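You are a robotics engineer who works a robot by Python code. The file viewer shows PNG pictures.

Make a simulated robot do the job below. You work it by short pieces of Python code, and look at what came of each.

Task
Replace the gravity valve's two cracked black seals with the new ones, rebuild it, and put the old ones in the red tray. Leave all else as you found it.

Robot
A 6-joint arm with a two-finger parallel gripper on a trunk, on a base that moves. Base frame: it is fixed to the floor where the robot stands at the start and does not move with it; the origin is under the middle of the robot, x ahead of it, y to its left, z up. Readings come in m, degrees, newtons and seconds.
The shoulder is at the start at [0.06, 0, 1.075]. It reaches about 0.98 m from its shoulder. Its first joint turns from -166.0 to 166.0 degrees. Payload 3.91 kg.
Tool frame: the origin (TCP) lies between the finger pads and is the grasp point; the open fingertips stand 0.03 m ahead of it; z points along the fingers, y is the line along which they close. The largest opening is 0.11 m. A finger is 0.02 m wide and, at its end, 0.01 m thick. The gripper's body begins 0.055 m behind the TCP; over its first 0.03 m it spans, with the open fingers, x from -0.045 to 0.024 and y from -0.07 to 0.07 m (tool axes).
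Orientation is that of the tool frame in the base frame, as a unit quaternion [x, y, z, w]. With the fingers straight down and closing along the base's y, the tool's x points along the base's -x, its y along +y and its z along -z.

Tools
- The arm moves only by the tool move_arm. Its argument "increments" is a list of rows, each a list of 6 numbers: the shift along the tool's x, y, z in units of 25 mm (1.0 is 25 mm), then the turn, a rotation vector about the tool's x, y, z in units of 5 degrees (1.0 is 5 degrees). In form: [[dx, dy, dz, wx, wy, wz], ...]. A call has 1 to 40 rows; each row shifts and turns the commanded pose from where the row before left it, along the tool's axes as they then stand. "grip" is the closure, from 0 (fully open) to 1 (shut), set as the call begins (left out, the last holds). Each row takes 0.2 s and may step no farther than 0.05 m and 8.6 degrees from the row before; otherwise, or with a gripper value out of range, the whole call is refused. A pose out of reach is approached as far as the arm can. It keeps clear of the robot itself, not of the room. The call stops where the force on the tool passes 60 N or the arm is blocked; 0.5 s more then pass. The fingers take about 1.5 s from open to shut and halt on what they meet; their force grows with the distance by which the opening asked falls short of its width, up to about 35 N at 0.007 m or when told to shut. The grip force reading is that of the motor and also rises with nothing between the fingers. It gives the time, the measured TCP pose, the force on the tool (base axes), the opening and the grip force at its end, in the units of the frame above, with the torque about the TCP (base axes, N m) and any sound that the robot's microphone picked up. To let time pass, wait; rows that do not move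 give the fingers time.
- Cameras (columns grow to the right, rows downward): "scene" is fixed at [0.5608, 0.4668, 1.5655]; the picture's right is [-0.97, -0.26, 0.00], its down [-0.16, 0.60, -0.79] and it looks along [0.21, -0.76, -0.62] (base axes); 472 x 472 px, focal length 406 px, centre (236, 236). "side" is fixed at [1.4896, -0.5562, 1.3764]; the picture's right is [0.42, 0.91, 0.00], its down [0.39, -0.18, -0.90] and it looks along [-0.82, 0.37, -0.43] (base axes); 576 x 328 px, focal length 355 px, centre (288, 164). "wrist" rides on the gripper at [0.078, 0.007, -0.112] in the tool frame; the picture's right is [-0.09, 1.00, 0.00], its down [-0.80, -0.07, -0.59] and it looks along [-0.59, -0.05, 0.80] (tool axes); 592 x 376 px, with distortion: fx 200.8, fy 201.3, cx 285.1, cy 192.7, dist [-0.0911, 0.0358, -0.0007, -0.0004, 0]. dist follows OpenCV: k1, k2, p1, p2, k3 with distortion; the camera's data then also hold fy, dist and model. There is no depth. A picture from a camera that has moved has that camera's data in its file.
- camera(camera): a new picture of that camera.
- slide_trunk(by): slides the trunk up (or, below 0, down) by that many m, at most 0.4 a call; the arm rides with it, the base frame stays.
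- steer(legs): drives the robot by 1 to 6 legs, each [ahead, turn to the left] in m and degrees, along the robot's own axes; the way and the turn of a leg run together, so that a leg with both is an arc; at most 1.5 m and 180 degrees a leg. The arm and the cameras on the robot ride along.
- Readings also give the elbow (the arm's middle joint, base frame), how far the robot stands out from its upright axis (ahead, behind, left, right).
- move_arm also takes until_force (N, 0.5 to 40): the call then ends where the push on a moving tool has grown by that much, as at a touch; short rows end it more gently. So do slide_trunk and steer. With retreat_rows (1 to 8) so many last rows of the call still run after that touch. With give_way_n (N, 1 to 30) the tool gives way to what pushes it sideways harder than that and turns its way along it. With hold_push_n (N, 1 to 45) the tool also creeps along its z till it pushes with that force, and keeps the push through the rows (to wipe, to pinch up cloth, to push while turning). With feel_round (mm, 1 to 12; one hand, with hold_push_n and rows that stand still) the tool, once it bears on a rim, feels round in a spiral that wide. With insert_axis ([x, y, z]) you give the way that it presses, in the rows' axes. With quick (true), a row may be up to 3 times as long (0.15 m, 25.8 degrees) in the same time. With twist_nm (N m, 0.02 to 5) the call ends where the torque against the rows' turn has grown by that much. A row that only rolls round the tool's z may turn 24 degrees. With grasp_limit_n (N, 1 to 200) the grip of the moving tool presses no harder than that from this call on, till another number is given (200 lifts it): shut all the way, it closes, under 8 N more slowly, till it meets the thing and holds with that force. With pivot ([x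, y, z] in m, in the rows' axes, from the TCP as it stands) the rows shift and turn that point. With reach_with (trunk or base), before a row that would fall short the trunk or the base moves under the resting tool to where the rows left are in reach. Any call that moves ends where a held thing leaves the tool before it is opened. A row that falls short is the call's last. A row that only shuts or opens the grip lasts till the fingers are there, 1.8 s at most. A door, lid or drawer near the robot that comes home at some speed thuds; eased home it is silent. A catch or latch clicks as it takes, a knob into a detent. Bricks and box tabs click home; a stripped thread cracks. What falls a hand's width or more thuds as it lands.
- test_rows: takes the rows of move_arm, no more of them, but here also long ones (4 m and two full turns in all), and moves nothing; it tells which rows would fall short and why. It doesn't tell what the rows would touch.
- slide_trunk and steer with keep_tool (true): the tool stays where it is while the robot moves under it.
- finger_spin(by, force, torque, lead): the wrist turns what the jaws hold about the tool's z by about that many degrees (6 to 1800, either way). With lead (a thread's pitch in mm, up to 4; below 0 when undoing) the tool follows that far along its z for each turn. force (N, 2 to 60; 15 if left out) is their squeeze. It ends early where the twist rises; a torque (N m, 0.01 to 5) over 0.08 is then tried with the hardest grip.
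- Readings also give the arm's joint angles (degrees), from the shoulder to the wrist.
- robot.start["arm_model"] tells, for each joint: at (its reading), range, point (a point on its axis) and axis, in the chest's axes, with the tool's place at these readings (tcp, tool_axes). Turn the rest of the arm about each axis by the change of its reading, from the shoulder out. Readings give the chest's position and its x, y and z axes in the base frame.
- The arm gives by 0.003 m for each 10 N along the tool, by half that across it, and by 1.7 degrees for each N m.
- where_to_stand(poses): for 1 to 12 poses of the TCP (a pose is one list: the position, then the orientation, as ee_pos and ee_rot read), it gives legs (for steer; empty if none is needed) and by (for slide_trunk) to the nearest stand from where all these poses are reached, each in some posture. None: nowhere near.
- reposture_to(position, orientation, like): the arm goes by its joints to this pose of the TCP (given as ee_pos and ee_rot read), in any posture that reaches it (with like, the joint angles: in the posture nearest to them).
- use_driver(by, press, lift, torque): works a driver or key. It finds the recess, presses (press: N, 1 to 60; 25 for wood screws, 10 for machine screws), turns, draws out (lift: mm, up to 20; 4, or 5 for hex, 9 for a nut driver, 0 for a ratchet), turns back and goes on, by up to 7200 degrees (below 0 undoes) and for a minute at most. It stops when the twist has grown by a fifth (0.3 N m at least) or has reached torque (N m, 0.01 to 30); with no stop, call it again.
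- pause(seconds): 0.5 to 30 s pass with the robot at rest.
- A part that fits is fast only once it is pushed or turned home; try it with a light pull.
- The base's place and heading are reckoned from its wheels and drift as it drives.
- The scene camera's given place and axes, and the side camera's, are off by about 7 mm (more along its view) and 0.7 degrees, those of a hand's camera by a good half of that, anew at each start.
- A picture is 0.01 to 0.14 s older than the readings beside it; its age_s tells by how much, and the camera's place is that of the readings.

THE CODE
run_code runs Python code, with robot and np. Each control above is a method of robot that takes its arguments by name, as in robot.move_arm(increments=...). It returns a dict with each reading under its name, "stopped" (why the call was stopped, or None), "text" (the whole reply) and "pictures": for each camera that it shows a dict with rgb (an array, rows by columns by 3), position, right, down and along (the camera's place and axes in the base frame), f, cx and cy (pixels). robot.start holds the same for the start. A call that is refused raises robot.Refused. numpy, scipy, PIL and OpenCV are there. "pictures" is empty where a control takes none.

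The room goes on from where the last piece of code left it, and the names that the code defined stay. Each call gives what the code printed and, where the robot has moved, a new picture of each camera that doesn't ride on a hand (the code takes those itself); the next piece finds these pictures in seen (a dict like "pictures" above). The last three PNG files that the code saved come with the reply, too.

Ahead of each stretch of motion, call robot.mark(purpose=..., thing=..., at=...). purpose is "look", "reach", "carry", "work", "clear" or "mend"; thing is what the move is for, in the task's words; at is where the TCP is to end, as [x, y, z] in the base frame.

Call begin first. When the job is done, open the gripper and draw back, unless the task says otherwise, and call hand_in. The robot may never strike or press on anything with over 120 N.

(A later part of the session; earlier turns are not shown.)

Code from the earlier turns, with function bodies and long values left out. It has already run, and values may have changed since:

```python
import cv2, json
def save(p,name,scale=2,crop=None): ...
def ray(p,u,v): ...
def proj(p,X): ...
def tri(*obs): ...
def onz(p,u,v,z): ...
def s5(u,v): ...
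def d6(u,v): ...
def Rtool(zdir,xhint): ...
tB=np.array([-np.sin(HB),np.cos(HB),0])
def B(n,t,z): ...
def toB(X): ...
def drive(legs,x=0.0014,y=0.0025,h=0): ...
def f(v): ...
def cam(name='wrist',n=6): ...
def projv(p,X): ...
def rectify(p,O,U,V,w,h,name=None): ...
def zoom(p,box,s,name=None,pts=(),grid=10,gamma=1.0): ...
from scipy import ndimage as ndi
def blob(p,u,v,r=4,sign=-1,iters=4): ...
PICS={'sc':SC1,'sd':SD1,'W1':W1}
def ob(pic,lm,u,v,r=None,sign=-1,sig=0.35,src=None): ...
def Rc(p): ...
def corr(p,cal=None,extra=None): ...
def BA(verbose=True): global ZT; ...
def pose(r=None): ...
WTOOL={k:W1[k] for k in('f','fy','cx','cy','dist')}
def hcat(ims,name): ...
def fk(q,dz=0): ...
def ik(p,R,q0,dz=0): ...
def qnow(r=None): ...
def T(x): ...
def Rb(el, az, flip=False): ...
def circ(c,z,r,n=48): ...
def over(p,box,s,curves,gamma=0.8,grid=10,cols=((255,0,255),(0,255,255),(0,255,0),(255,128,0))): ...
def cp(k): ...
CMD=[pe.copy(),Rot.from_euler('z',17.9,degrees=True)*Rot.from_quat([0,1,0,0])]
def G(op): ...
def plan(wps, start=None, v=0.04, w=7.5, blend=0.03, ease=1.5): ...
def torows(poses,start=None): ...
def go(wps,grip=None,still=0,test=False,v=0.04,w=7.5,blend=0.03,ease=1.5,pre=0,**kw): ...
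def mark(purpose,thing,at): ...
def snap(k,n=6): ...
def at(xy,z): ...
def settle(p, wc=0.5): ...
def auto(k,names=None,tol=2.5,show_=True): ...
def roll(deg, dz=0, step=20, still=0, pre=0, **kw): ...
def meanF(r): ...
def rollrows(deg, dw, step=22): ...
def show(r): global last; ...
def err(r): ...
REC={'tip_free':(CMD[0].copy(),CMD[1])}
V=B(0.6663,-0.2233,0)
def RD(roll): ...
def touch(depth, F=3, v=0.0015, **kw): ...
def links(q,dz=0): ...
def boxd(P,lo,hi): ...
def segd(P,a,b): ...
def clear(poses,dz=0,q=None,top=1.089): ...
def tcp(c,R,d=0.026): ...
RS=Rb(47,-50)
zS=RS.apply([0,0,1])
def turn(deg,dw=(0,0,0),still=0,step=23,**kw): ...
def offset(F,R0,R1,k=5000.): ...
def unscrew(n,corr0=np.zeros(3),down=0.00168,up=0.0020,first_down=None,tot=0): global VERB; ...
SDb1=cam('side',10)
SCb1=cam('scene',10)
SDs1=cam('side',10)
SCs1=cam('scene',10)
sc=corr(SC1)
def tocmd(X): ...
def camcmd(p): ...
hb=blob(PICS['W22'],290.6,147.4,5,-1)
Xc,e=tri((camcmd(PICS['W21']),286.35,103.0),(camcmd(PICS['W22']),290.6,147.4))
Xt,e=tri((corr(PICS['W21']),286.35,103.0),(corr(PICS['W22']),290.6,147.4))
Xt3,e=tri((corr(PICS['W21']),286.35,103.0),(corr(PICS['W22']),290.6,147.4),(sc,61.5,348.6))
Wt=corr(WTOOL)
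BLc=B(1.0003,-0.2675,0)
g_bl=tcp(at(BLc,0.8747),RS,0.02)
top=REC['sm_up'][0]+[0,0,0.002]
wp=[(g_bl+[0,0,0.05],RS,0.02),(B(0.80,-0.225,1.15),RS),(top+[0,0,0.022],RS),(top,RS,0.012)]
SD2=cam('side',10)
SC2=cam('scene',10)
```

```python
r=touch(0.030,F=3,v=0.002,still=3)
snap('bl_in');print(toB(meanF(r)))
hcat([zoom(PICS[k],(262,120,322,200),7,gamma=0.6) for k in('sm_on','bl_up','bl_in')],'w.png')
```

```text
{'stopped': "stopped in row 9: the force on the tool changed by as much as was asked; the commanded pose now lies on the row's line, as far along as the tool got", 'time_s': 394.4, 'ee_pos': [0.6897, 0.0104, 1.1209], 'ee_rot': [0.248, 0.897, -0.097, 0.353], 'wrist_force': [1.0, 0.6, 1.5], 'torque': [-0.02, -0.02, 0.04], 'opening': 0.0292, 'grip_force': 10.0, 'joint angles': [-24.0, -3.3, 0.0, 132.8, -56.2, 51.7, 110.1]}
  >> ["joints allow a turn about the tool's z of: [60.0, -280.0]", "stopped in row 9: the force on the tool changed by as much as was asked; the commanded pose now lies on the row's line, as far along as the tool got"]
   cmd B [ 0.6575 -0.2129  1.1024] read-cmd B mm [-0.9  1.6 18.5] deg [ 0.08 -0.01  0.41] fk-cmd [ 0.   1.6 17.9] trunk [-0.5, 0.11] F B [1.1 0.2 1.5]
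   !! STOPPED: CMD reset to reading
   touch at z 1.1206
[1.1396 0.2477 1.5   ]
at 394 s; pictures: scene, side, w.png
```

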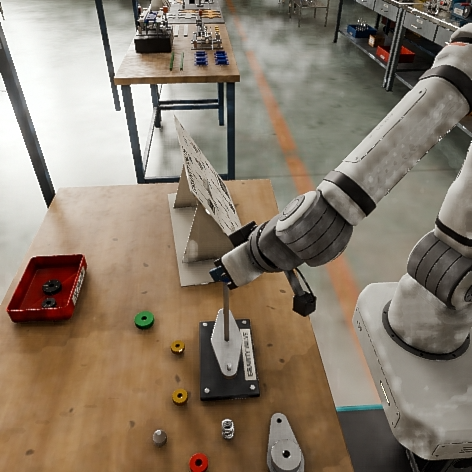

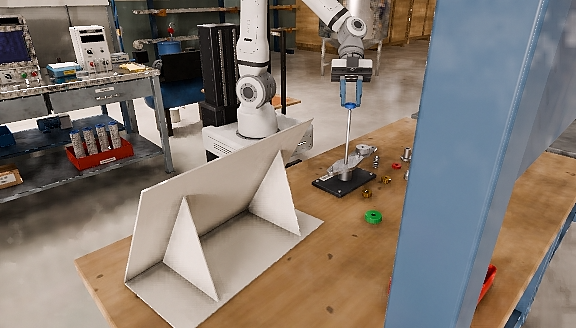

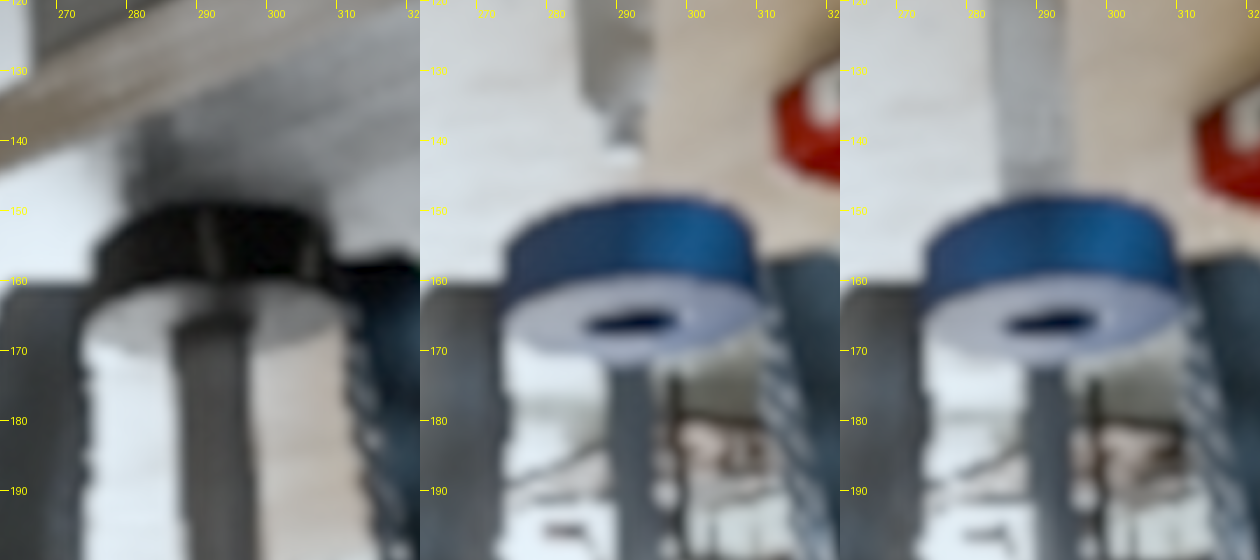

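```python
settle(PICS['bl_in'])
def zonV(p,u,v):
    o,d=ray(p,u,v);s=((V-o)[:2]@d[:2])/(d[:2]@d[:2]);X=o+s*d;return round(X[2],4),round(float(np.cross(d[:2]/np.linalg.norm(d[:2]),(X-V)[:2]))*1000,1)
for k,pts in(('sm_up',[(290.3,145.3),(289.3,138.5)]),('bl_up',[(290.8,141.8),(290,135.5)]),('spring_up',[(290,135.8),(289.3,129.5)])): print(k,[zonV(corr(PICS[k]),*q) for q in pts])
def prof_edge(img,p0,p1,n=60,ch=None):
    g=img.mean(2) if ch is None else img[...,ch]
    s=np.linspace(0,1,n);u=p0[0]+(p1[0]-p0[0])*s;v=p0[1]+(p1[1]-p0[1])*s
    y=ndi.map_coordinates(g,[v,u],order=3);a,b=y[:6].mean(),y[-6:].mean();t=(y-a)/(b-a);i=np.argmax(t>0.5);f=(0.5-t[i-1])/(t[i]-t[i-1]);ss=s[i-1]+f*(s[1]-s[0])
    return round(p0[0]+(p1[0]-p0[0])*ss,2),round(p0[1]+(p1[1]-p0[1])*ss,2)
for k in('sm_up','bl_up','bl_in'):
    im=PICS[k]['rgb']
    print(k,'L',prof_edge(im,(270,157),(279,157),ch=0),'R',prof_edge(im,(313,154),(305,154),ch=0),'bottom',prof_edge(im,(299,144),(299,153),ch=0),prof_edge(im,(282,146),(282,155),ch=0),'topnear',prof_edge(im,(296,156),(296,162.5),ch=0),'far',prof_edge(im,(284,168.5),(284,175),ch=0),prof_edge(im,(292,169),(292,175),ch=0))
hcat([zoom(PICS[k],(266,130,316,180),14,gamma=0.7) for k in('sm_up','bl_in')],'w.png')
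SD2=cam('side',10);SC2=cam('scene',10)
hcat([zoom(SD2,(338,92,362,120),22),zoom(SC2,(208,258,242,295),18,gamma=0.6)],'s.png')
```

```text
cam-cmd mm [-1.2 -0.5  0.2] [-0.06  0.01  0.2 ]
sm_up [(np.float64(1.0907), -0.2), (np.float64(1.0846), -0.6)]
bl_up [(np.float64(1.0901), 0.1), (np.float64(1.0844), -0.2)]
spring_up [(np.float64(1.0896), -0.2), (np.float64(1.0839), -0.4)]
sm_up L (np.float64(274.55), np.float64(157.0)) R (np.float64(309.64), np.float64(154.0)) bottom (np.float64(299.0), np.float64(148.95)) (np.float64(282.0), np.float64(150.61)) topnear (np.float64(296.0), np.float64(160.33)) far (np.float64(284.0), np.float64(171.25)) (np.float64(292.0), np.float64(172.57))
bl_up L (np.float64(273.64), np.float64(157.0)) R (np.float64(310.06), np.float64(154.0)) bottom (np.float64(299.0), np.float64(147.69)) (np.float64(282.0), np.float64(149.58)) topnear (np.float64(296.0), np.float64(159.49)) far (np.float64(284.0), np.float64(170.76)) (np.float64(292.0), np.float64(171.99))
bl_in L (np.float64(273.64), np.float64(157.0)) R (np.float64(310.04), np.float64(154.0)) bottom (np.float64(299.0), np.float64(147.68)) (np.float64(282.0), np.float64(149.42)) topnear (np.float64(296.0), np.float64(159.51)) far (np.float64(284.0), np.float64(171.8)) (np.float64(292.0), np.float64(172.04))
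at 394 s; pictures: w.png, s.png
```

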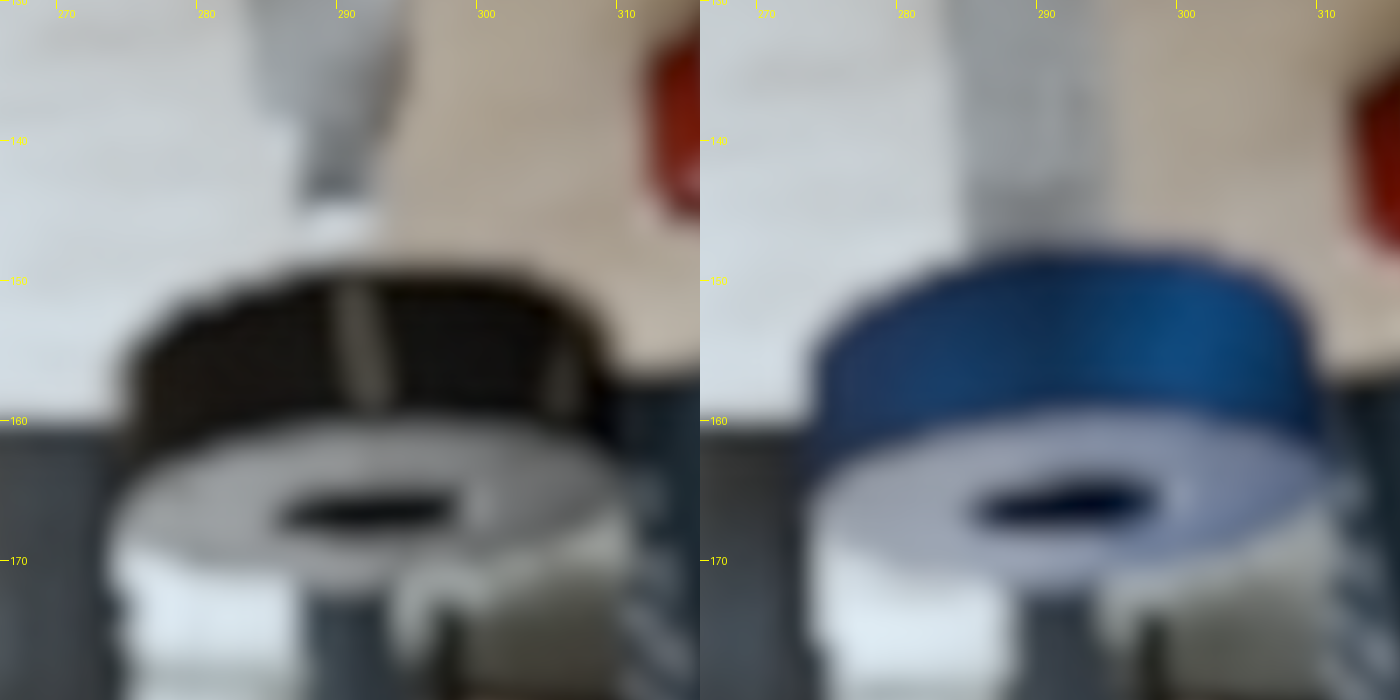

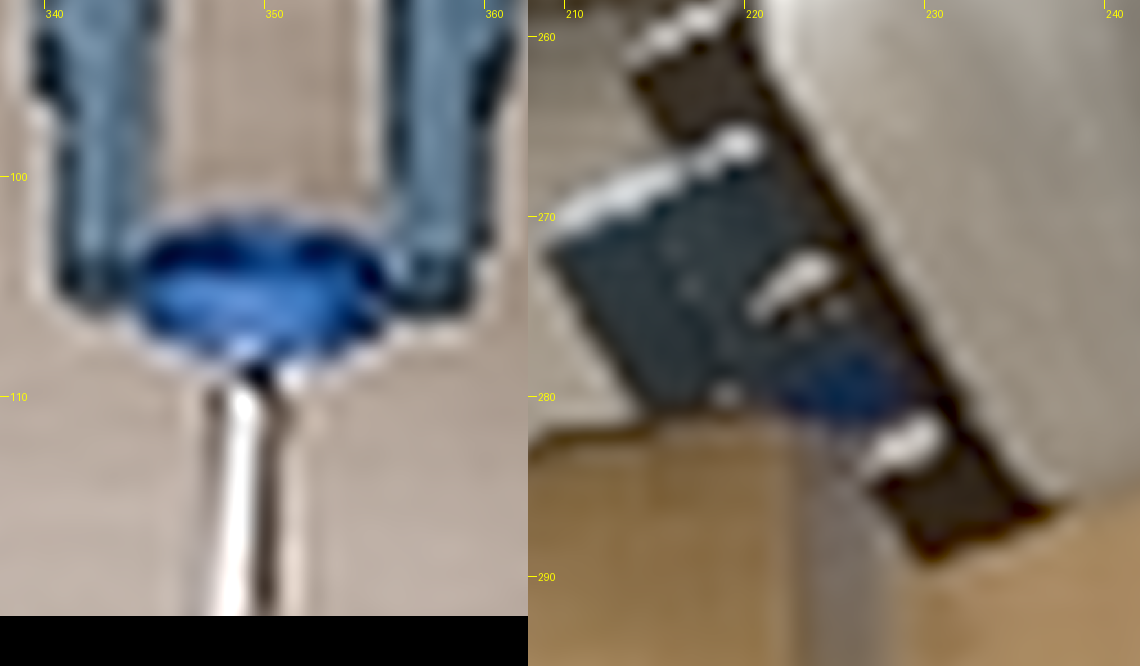

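```python
hS=np.array([zS[0],zS[1],0]);hS/=np.linalg.norm(hS)
mark('mend','new blue seal (centre it on the stem)',REC['sm_on'][0]+0.0035*hS)
p=CMD[0].copy()
go([(p+[0,0,0.002]+0.001*hS,RS),(p+[0,0,0.002]+0.0035*hS,RS)],v=0.003,blend=0.001,ease=0)
mark('carry','new blue seal (down the stem)',REC['sm_on'][0]+0.0035*hS)
r=touch(0.025,F=3,v=0.002,still=3)
snap('bl_in2');print(toB(meanF(r)))
hcat([zoom(PICS[k],(262,120,322,200),7,gamma=0.6) for k in('sm_on','bl_in','bl_in2')],'w.png')
```

```text
{'stopped': None, 'time_s': 395.1, 'ee_pos': [0.6938, 0.0092, 1.123], 'ee_rot': [0.249, 0.897, -0.098, 0.353], 'wrist_force': [0.0, -0.4, -0.6], 'torque': [0.02, -0.01, -0.01], 'opening': 0.0292, 'grip_force': 9.5, 'joint angles': [-23.3, -3.4, 0.0, 132.5, -56.1, 51.5, 109.2]}
  >> ["joints allow a turn about the tool's z of: [60.0, -280.0]"]
   cmd B [ 0.6598 -0.2155  1.1226] read-cmd B mm [0.3 1.8 0.4] deg [0.03 0.02 0.27] fk-cmd [-0.1  0.9 -0.1] trunk [-0.5, 0.11] F B [-0.1 -0.4 -0.6]
{'stopped': None, 'time_s': 398.4, 'ee_pos': [0.6942, 0.0081, 1.0977], 'ee_rot': [0.248, 0.897, -0.097, 0.353], 'wrist_force': [-0.8, 0.3, 0.8], 'torque': [-0.01, 0.0, -0.01], 'opening': 0.0292, 'grip_force': 9.8, 'joint angles': [-23.3, -1.0, 0.0, 134.6, -59.2, 49.1, 114.1]}
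  >> ['mean force: [0.62, 0.36, -0.19]', "joints allow a turn about the tool's z of: [50.0, -280.0]"]
   cmd B [ 0.6598 -0.2155  1.0976] read-cmd B mm [0.4 0.6 0.1] deg [ 0.08 -0.01  0.41] fk-cmd [-0.4  0.8  0.1] trunk [-0.5, 0.11] F B [-0.7  0.5  0.8]
[ 0.7027  0.1422 -0.19  ]
at 398 s; pictures: scene, side, w.png
```

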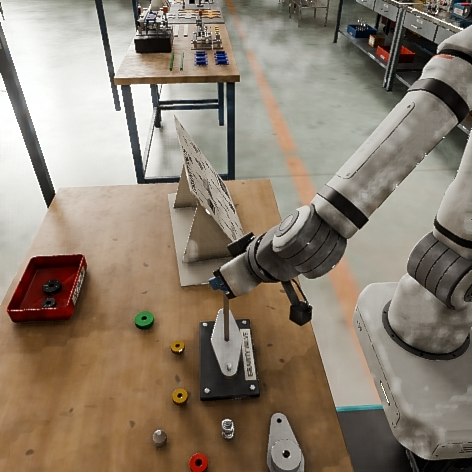

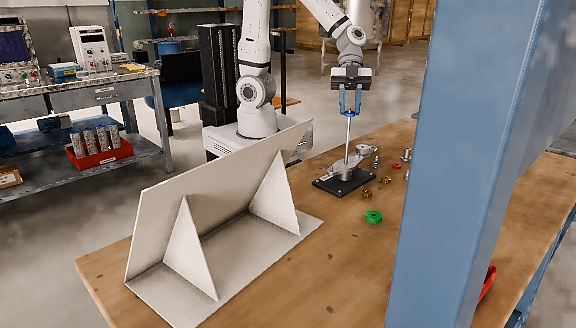

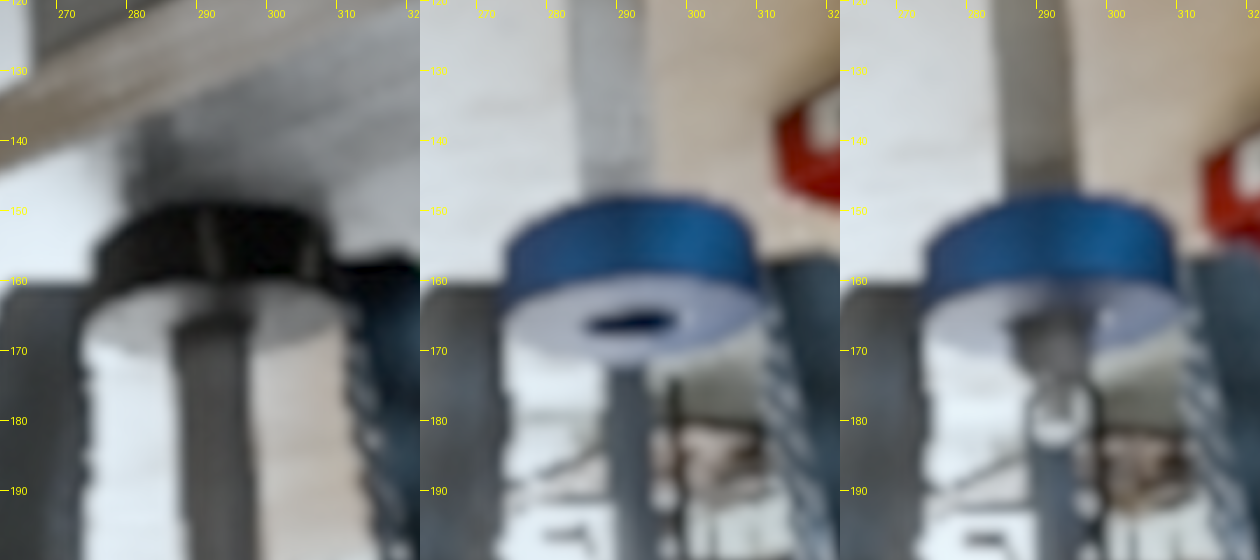

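```python
p=CMD[0].copy()
r=go([(at(p,0.958),RS)],v=0.0055,until_force=5)
if not r['stopped']: r=touch(0.010,F=3,v=0.0012)
snap('bl_dn');SD2=cam('side',10)
hcat([zoom(PICS[k],(255,120,330,200),7,gamma=0.6) for k in('sm_on','bl_dn')]+[zoom(SD2,(330,145,362,180),14)],'w.png')
```

```text
{'stopped': None, 'time_s': 404.6, 'ee_pos': [0.6946, 0.0088, 0.9595], 'ee_rot': [0.248, 0.897, -0.097, 0.353], 'wrist_force': [0.3, -0.6, -0.3], 'torque': [-0.01, 0.05, 0.03], 'opening': 0.0292, 'grip_force': 9.9, 'joint angles': [-23.2, 18.2, 0.0, 141.4, -84.8, 40.7, 149.5]}
  >> ["joints allow a turn about the tool's z of: [20.0, -320.0]"]
   cmd B [ 0.6598 -0.2155  0.958 ] read-cmd B mm [1.  1.2 1.5] deg [ 0.08 -0.01  0.41] fk-cmd [0.3 0.4 1.6] trunk [-0.5, 0.11] F B [ 0.1 -0.7 -0.3]
{'stopped': "stopped in row 9: the force on the tool changed by as much as was asked; the commanded pose now lies on the row's line, as far along as the tool got", 'time_s': 407.2, 'ee_pos': [0.6938, 0.0094, 0.9503], 'ee_rot': [0.248, 0.897, -0.097, 0.353], 'wrist_force': [0.3, -0.5, 1.2], 'torque': [-0.02, -0.02, 0.0], 'opening': 0.0292, 'grip_force': 9.6, 'joint angles': [-23.2, 19.8, 0.0, 141.6, -86.8, 40.6, 152.2]}
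  >> ["joints allow a turn about the tool's z of: [20.0, -320.0]", "stopped in row 9: the force on the tool changed by as much as was asked; the commanded pose now lies on the row's line, as far along as the tool got"]
   cmd B [ 0.6598 -0.2155  0.948 ] read-cmd B mm [0.4 2.  2.3] deg [ 0.08 -0.01  0.41] fk-cmd [-0.2  0.1  2. ] trunk [-0.5, 0.11] F B [ 0.1 -0.6  1.2]
   !! STOPPED: CMD reset to reading
   touch at z 0.9501
at 407 s; pictures: scene, side, w.png
```

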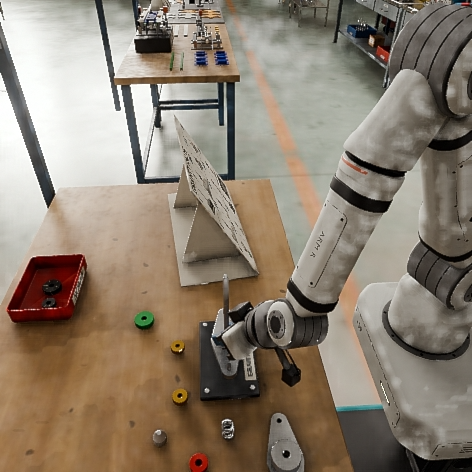

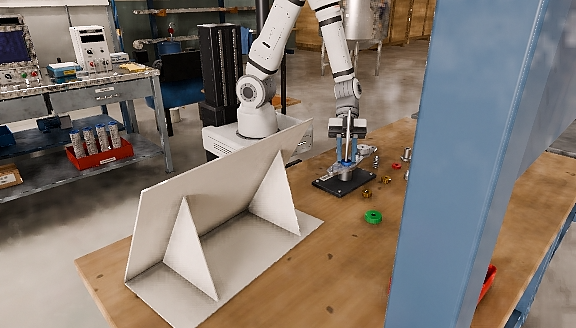

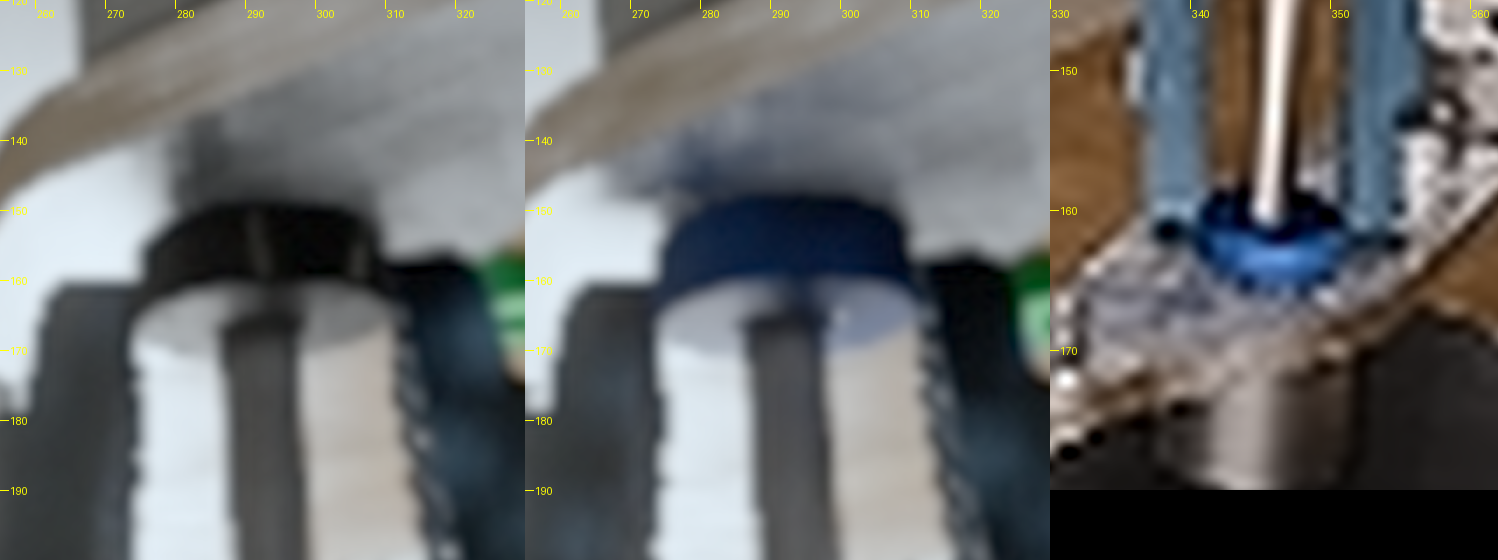

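```python
mark('clear','new blue seal',CMD[0]-0.04*zS)
VERB=False;go([],grip=G(0.043),still=1);VERB=True
gb=REC['bon_bench'][0].copy()
mark('reach','bonnet',gb)
wp=[(CMD[0]-0.035*zS+[0,0,0.004],RS,0.02),(gb-0.055*zS+B(0.01,-0.04,0.035),RS),(gb-0.03*zS+[0,0,0.006],RS,0.025),(gb,RS,0.012)]
clear(plan(wp,blend=0.025))
go(wp[:1]+wp[1:],blend=0.025,grip=G(0.060))
snap('bon_pre')
def shift(a,b,box):
    x0,y0,x1,y1=box
    def prep(p):
        g=np.log(p['rgb'].mean(2)+10).astype(np.float32);return (cv2.GaussianBlur(g,(0,0),0.7)-cv2.GaussianBlur(g,(0,0),3.0))
    A,Bm=prep(a),prep(b);m=6;res=cv2.matchTemplate(Bm[y0-m:y1+m,x0-m:x1+m],A[y0:y1,x0:x1],cv2.TM_CCOEFF_NORMED)
    j,i=np.unravel_index(res.argmax(),res.shape)
    if not(0<i<2*m and 0<j<2*m): return ('far',i-m,j-m)
    dx=(res[j,i-1]-res[j,i+1])/(2*(res[j,i-1]-2*res[j,i]+res[j,i+1]));dy=(res[j-1,i]-res[j+1,i])/(2*(res[j-1,i]-2*res[j,i]+res[j+1,i]))
    return round(float(i-m+dx),2),round(float(j-m+dy),2),round(float(res.max()),2)
BOXB=[(345,85,395,128),(280,160,310,184),(236,128,268,160)]
print([shift(PICS['bon_rel'],PICS['bon_pre'],b) for b in BOXB],[shift(PICS['bon_up'],PICS['bon_pre'],b) for b in BOXB])
hcat([zoom(PICS[k],(220,70,400,200),4,gamma=0.7) for k in('bon_rel','bon_pre')],'w.png')
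```

```text
n 13 stem mm {'upper': 295, 'fore': 94, 'wrist': 64, 'body': 29, 'box': 17, 'cam': 99} sign 214 body ikerr 0 qmin [-60.  15. 129. -85.  41. 145.] qmax [-24.  33. 142. -52.  55. 158.] dq [7. 4. 3. 6. 3. 3.]
{'stopped': None, 'time_s': 410.7, 'ee_pos': [0.547, 0.1764, 0.8983], 'ee_rot': [0.249, 0.896, -0.097, 0.354], 'wrist_force': [0.3, -0.5, 0.2], 'torque': [0.01, -0.02, 0.0], 'opening': 0.0605, 'grip_force': 0.0, 'joint angles': [-57.6, 32.8, 0.0, 129.9, -58.3, 50.2, 158.3]}
  >> ["joints allow a turn about the tool's z of: [10.0, -330.0]"]
   cmd B [ 0.5762 -0.0096  0.8994] read-cmd B mm [-1.6  1.3 -1.1] deg [ 0.03 -0.16  0.29] fk-cmd [-1.2  0.4 -0.5] trunk [-0.5, 0.11] F B [ 0.1 -0.6  0.2]
[(1.04, 0.97, 0.97), (0.52, 0.97, 0.97), (0.68, 0.63, 0.92)] [(1.04, 1.13, 0.8), (1.16, 1.24, 0.87), (-0.14, 1.04, 0.79)]
at 411 s; pictures: scene, side, w.png
```

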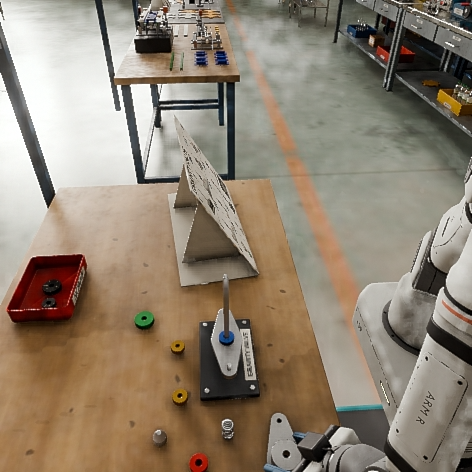

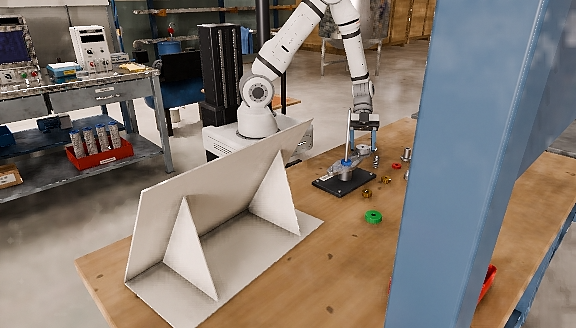

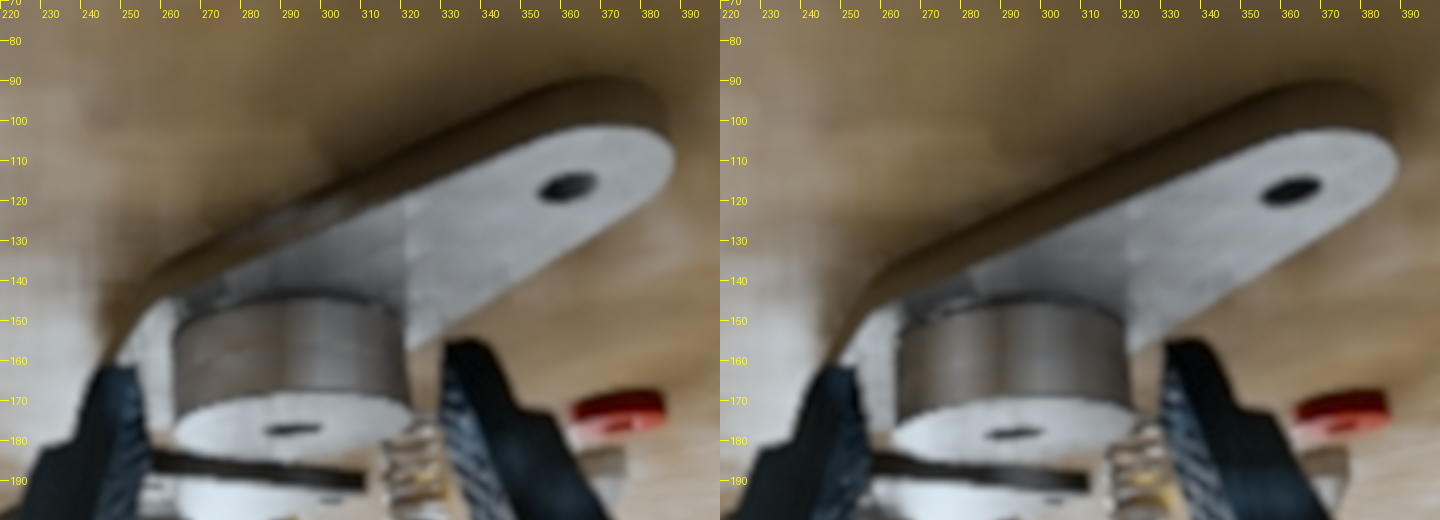

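```python
yS=RS.apply([0,1,0])
VERB=False;go([(gb+[0,0,0.0007]+0.0005*yS,RS)]);VERB=True
r=go([],grip=1.0,still=2,grasp_limit_n=30)
topb=REC['bon_up'][0].copy()
mark('carry','bonnet (onto the stem and studs)',REC['bon_on'][0])
wp=[(gb+[0,0,0.03],RS,0.012),(at(gb,1.16),RS),(topb+[0,0,0.02],RS),(topb,RS,0.012)]
go(wp,blend=0.05,v=0.03)
snap('bon_up2');settle(PICS['bon_up2']);SD2=cam('side',10);SC2=cam('scene',10)
print([shift(PICS['bon_up'],PICS['bon_up2'],b) for b in BOXB],'stem',shift(PICS['bon_up'],PICS['bon_up2'],(275,60,300,110)))
print('side',shift(SDb1,SD2,(328,88,370,112)),shift(SDb1,SD2,(328,98,340,112)),shift(SDb1,SD2,(358,90,372,104)),'scene',shift(SCb1,SC2,(212,275,243,305)))
hcat([zoom(PICS[k],(220,60,400,200),4,gamma=0.7) for k in('bon_up','bon_up2')],'w.png')
hcat([zoom(P,(324,80,374,120),8) for P in(SDb1,SD2)]+[zoom(P,(205,245,250,310),7) for P in(SCb1,SC2)],'s.png')
```

```text
{'stopped': None, 'time_s': 412.8, 'ee_pos': [0.5465, 0.1762, 0.8997], 'ee_rot': [0.248, 0.896, -0.098, 0.354], 'wrist_force': [0.0, -0.8, 0.7], 'torque': [0.14, -0.14, 0.04], 'opening': 0.0471, 'grip_force': 27.9, 'joint angles': [-57.6, 32.7, 0.0, 129.9, -58.2, 50.2, 158.0]}
  >> ['mean force: [-0.34, 0.08, 0.15]', "joints allow a turn about the tool's z of: [10.0, -330.0]"]
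   cmd B [ 0.5766 -0.0092  0.9001] read-cmd B mm [-2.5  0.9 -0.4] deg [-0.09 -0.07  0.36] fk-cmd [-1.7  0.2 -0.7] trunk [-0.5, 0.11] F B [-0.3 -0.8  0.7]
{'stopped': None, 'time_s': 417.5, 'ee_pos': [0.6912, 0.0104, 1.1438], 'ee_rot': [0.248, 0.897, -0.098, 0.352], 'wrist_force': [0.4, 0.5, -5.0], 'torque': [0.06, 0.07, -0.01], 'opening': 0.0471, 'grip_force': 27.2, 'joint angles': [-23.7, -5.4, 0.0, 130.5, -53.3, 54.1, 105.2]}
  >> ["joints allow a turn about the tool's z of: [60.0, -270.0]"]
   cmd B [ 0.6575 -0.2129  1.1448] read-cmd B mm [ 0.5  1.1 -1. ] deg [0.05 0.14 0.36] fk-cmd [ 0.3  0.2 -0.3] trunk [-0.5, 0.11] F B [ 0.5  0.3 -5. ]
   cam-cmd mm [ 1.  -0.2 -1.2] [0.06 0.12 0.26]
[(0.39, 0.22, 0.95), (0.26, 0.2, 0.97), (0.01, 0.28, 0.97)] stem (-1.83, -0.66, 0.92)
side (0.43, 0.08, 0.79) (0.51, -0.04, 0.75) (0.46, 0.22, 0.79) scene (-0.94, 0.19, 0.96)
at 417 s; pictures: scene, side, w.png, s.png
```

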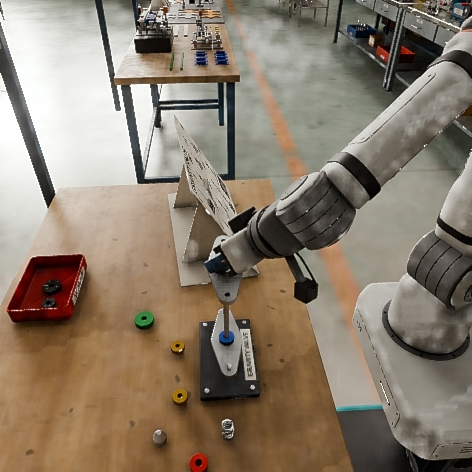

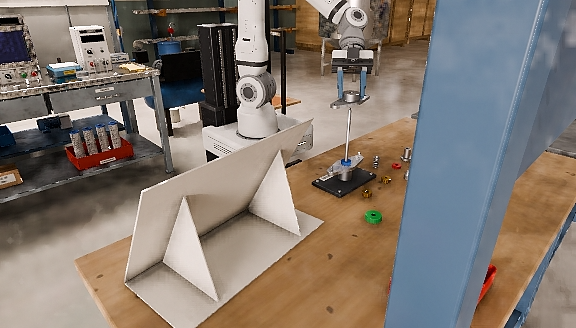

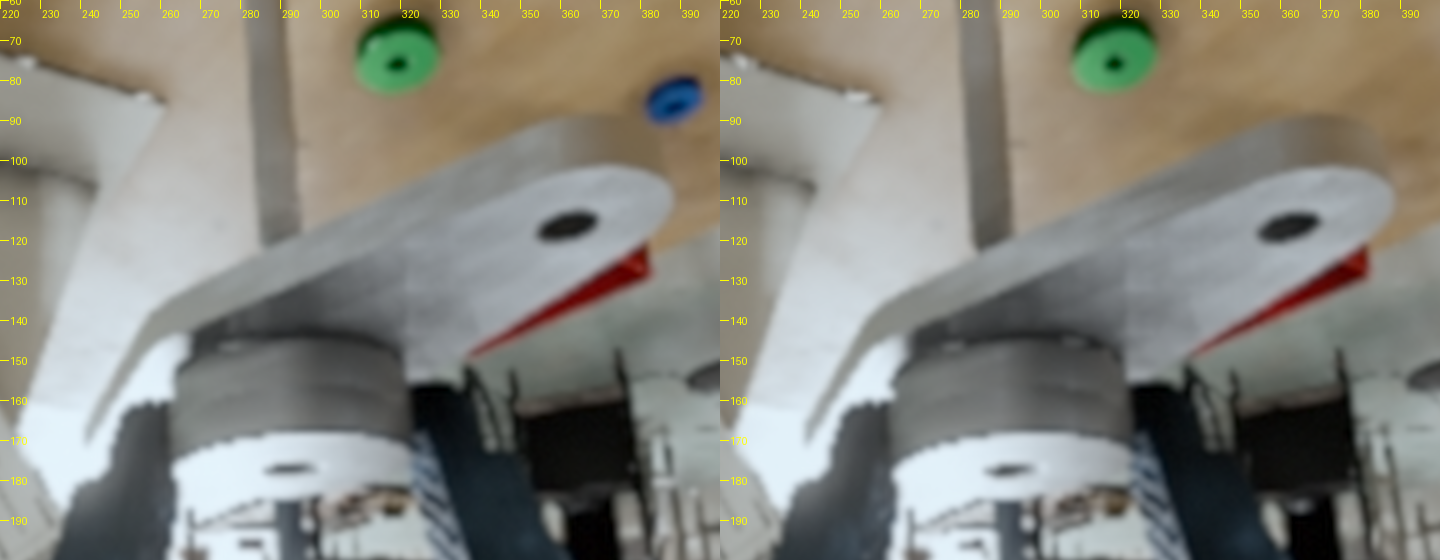

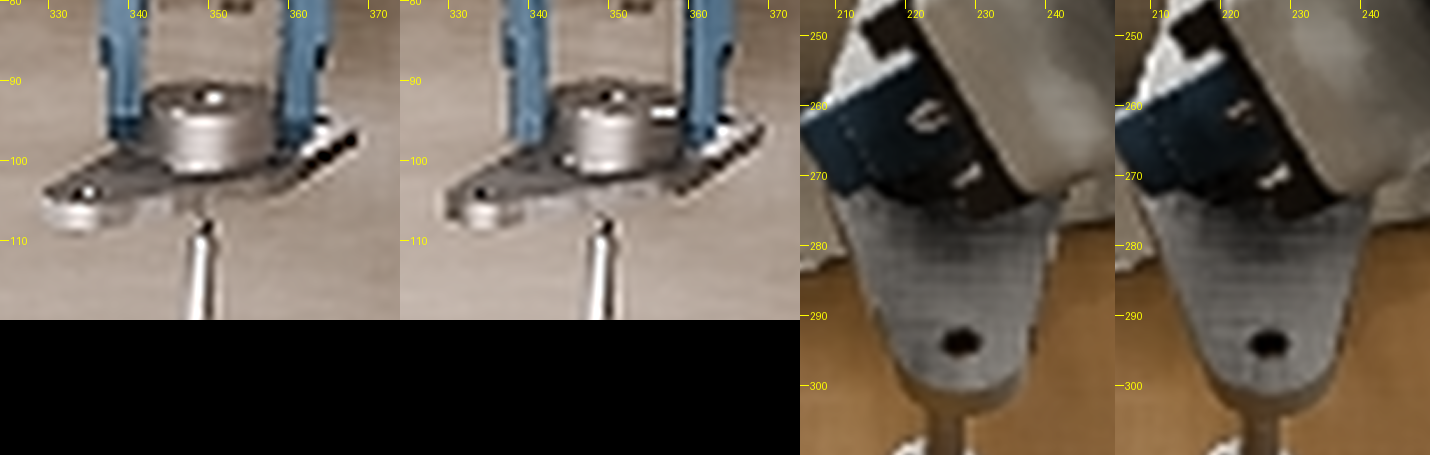

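```python
Wt=corr(WTOOL);hT=RS.inv().apply(hS)
def lat(u,v):
    o,d=ray(Wt,u,v);s=((np.array([0,0,0.02])-o)@hT)/(d@hT);X=o+s*d;return round(X[1]*1000,2)
def stemc(k,v,u0,ch=None):
    im=PICS[k]['rgb'];a=prof_edge(im,(u0-10,v),(u0-1,v),ch=ch)[0];b=prof_edge(im,(u0+10,v),(u0+1,v),ch=ch)[0];return float((a+b)/2),float(b-a)
for k,vs in(('bon_on',[(195,294.5),(205,295)]),('bon_up',[(70,286.5),(100,288.5),(112,289.5)]),('bon_up2',[(70,284.7),(100,286.7),(112,287.7)]),('sm_on',[(180,292.5),(195,293.5)]),('bl_in2',[(125,289.5),(138,290.5)])):
    print(k,[(np.round(stemc(k,v,u),2).tolist(),lat(stemc(k,v,u)[0],v)) for v,u in vs])
for k in('bon_up','bon_up2'):
    b=blob(PICS[k],292.5,177,7.5,-1);print(k,'hole',b,lat(*b[:2]))
```

```text
bon_on [([294.14, 11.87], np.float64(0.01)), ([294.14, 11.52], np.float64(-0.5))]
bon_up [([286.74, 10.29], np.float64(1.07)), ([288.6, 10.92], np.float64(0.81)), ([289.4, 10.46], np.float64(0.77))]
bon_up2 [([285.12, 10.57], np.float64(-0.39)), ([286.98, 10.87], np.float64(-0.59)), ([287.62, 10.74], np.float64(-0.75))]
sm_on [([292.61, 11.06], np.float64(-0.41)), ([293.56, 11.47], np.float64(-0.45))]
bl_in2 [([289.34, 11.72], np.float64(-0.05)), ([290.26, 11.47], np.float64(-0.03))]
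bon_up hole (292.52535161027316, 177.14907766000815, 113.6111111111111) -0.33
bon_up2 hole (292.2574639209362, 178.43608113137327, 120.13888888888889) -0.61
at 417 s; pictures: none, as the robot has not moved
```

```python
r=touch(0.045,F=4,v=0.0025,still=2);print(toB(meanF(r)))
if not r['stopped']:
    r=go([(at(CMD[0],0.980),RS)],v=0.0055,until_force=5,still=2);print(toB(meanF(r)))
snap('bon_mid');settle(PICS['bon_mid']);SD2=cam('side',10);SC2=cam('scene',10)
print([shift(PICS['bon_up'],PICS['bon_mid'],b) for b in BOXB])
zoom(PICS['bon_mid'],(220,60,400,200),6,'w.png',gamma=0.7)
hcat([zoom(SD2,(320,135,370,182),14),zoom(SC2,(205,325,250,385),11)],'s.png')
```

```text
{'stopped': "stopped in row 19: the force on the tool changed by as much as was asked; the commanded pose now lies on the row's line, as far along as the tool got", 'time_s': 421.7, 'ee_pos': [0.6892, 0.0096, 1.1035], 'ee_rot': [0.249, 0.897, -0.098, 0.352], 'wrist_force': [1.1, -2.9, -5.7], 'torque': [-0.03, 0.05, 0.01], 'opening': 0.0471, 'grip_force': 28.3, 'joint angles': [-23.9, -1.7, 0.0, 134.3, -58.1, 50.1, 113.1]}
  >> ["joints allow a turn about the tool's z of: [60.0, -280.0]", "stopped in row 19: the force on the tool changed by as much as was asked; the commanded pose now lies on the row's line, as far along as the tool got"]
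   cmd B [ 0.6575 -0.2129  1.0998] read-cmd B mm [-1.6  1.   3.7] deg [0.09 0.11 0.26] fk-cmd [-0.9  0.7  3.2] trunk [-0.5, 0.11] F B [ 0.1 -3.1 -5.7]
   !! STOPPED: CMD reset to reading
   touch at z 1.1033
[ 0.1122 -3.0996 -5.7   ]
   cam-cmd mm [0.1 0.8 0.7] [-0.1   0.22  0.22]
[(0.39, 0.22, 0.92), (-0.26, 0.31, 0.9), (0.1, 0.31, 0.94)]
at 422 s; pictures: scene, side, w.png, s.png
```

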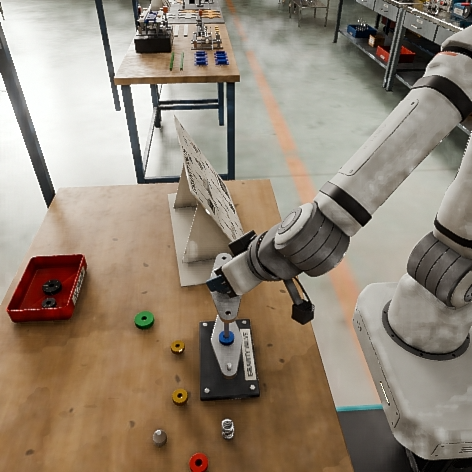

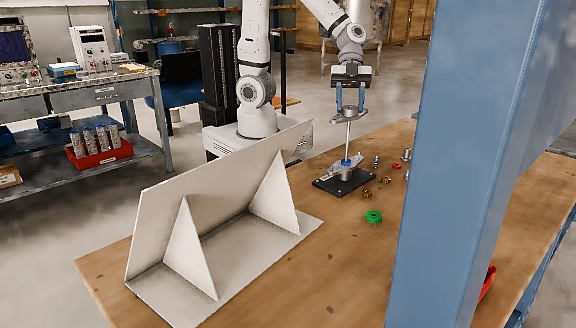

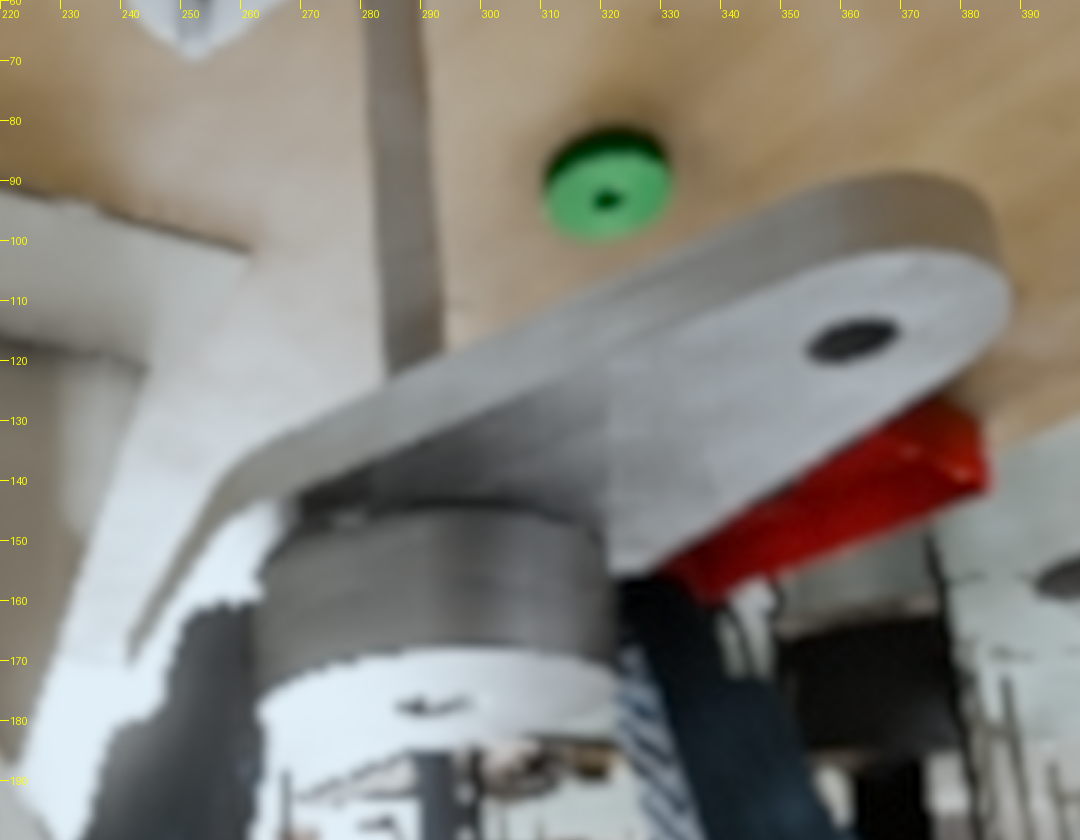

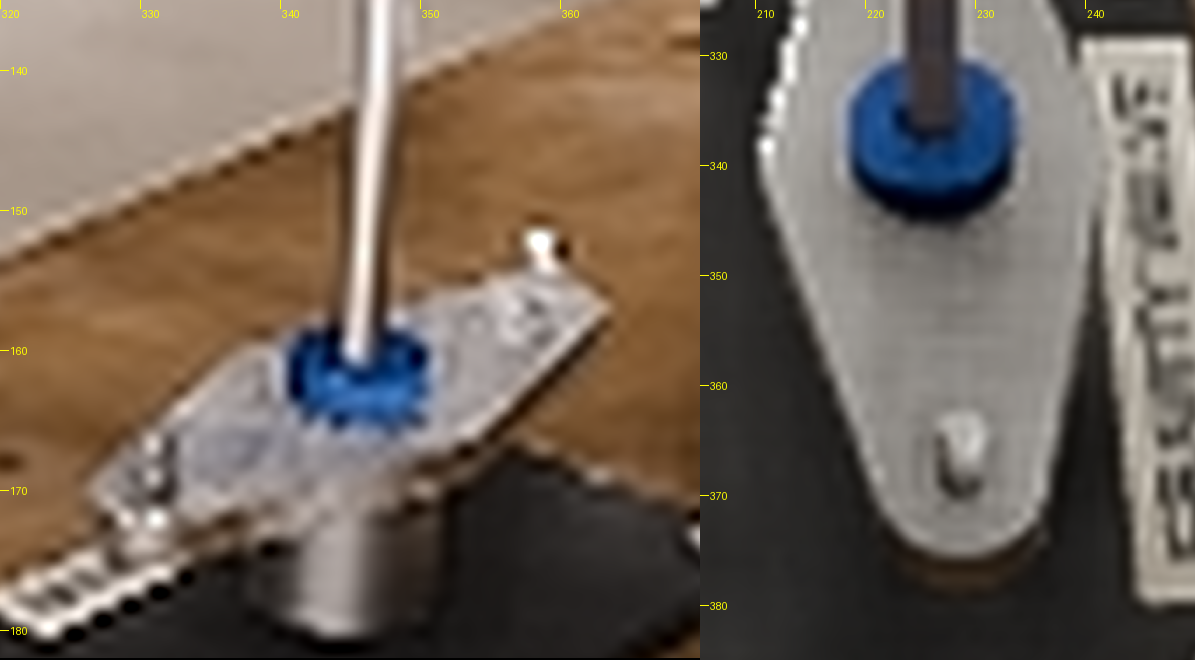

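```python
CMD[0]=at(CMD[0],1.1040)
p=CMD[0]-0.0008*tB
r=go([(at(p,1.101),RS,0.002),(at(p,0.980),RS)],v=0.0055,blend=0.001,until_force=7,still=2);print(toB(meanF(r)))
snap('bon_mid');settle(PICS['bon_mid']);SD2=cam('side',10);SC2=cam('scene',10)
print([shift(PICS['bon_up'],PICS['bon_mid'],b) for b in BOXB])
zoom(PICS['bon_mid'],(220,60,400,200),6,'w.png',gamma=0.7)
hcat([zoom(SD2,(320,135,370,182),14),zoom(SC2,(205,325,250,385),11)],'s.png')
```

```text
{'stopped': None, 'time_s': 427.7, 'ee_pos': [0.6897, 0.0094, 0.9786], 'ee_rot': [0.249, 0.897, -0.097, 0.351], 'wrist_force': [0.9, -0.5, -6.5], 'torque': [0.04, 0.03, 0.0], 'opening': 0.0471, 'grip_force': 28.3, 'joint angles': [-23.8, 14.7, 0.0, 141.3, -80.0, 41.3, 143.9]}
  >> ['mean force: [1.71, -0.39, -5.47]', "joints allow a turn about the tool's z of: [20.0, -310.0]"]
   cmd B [ 0.6575 -0.2137  0.98  ] read-cmd B mm [-1.2  1.4 -1.4] deg [0.24 0.14 0.29] fk-cmd [-1.1  1.  -0.7] trunk [-0.5, 0.11] F B [ 0.7 -0.8 -6.5]
[ 1.4947 -0.9177 -5.47  ]
   cam-cmd mm [-1.  -0.2 -0.3] [-0.02  0.14  0.24]
[(0.42, 0.25, 0.8), (0.76, 0.65, 0.6), (0.2, 0.46, 0.78)]
at 428 s; pictures: scene, side, w.png, s.png
```

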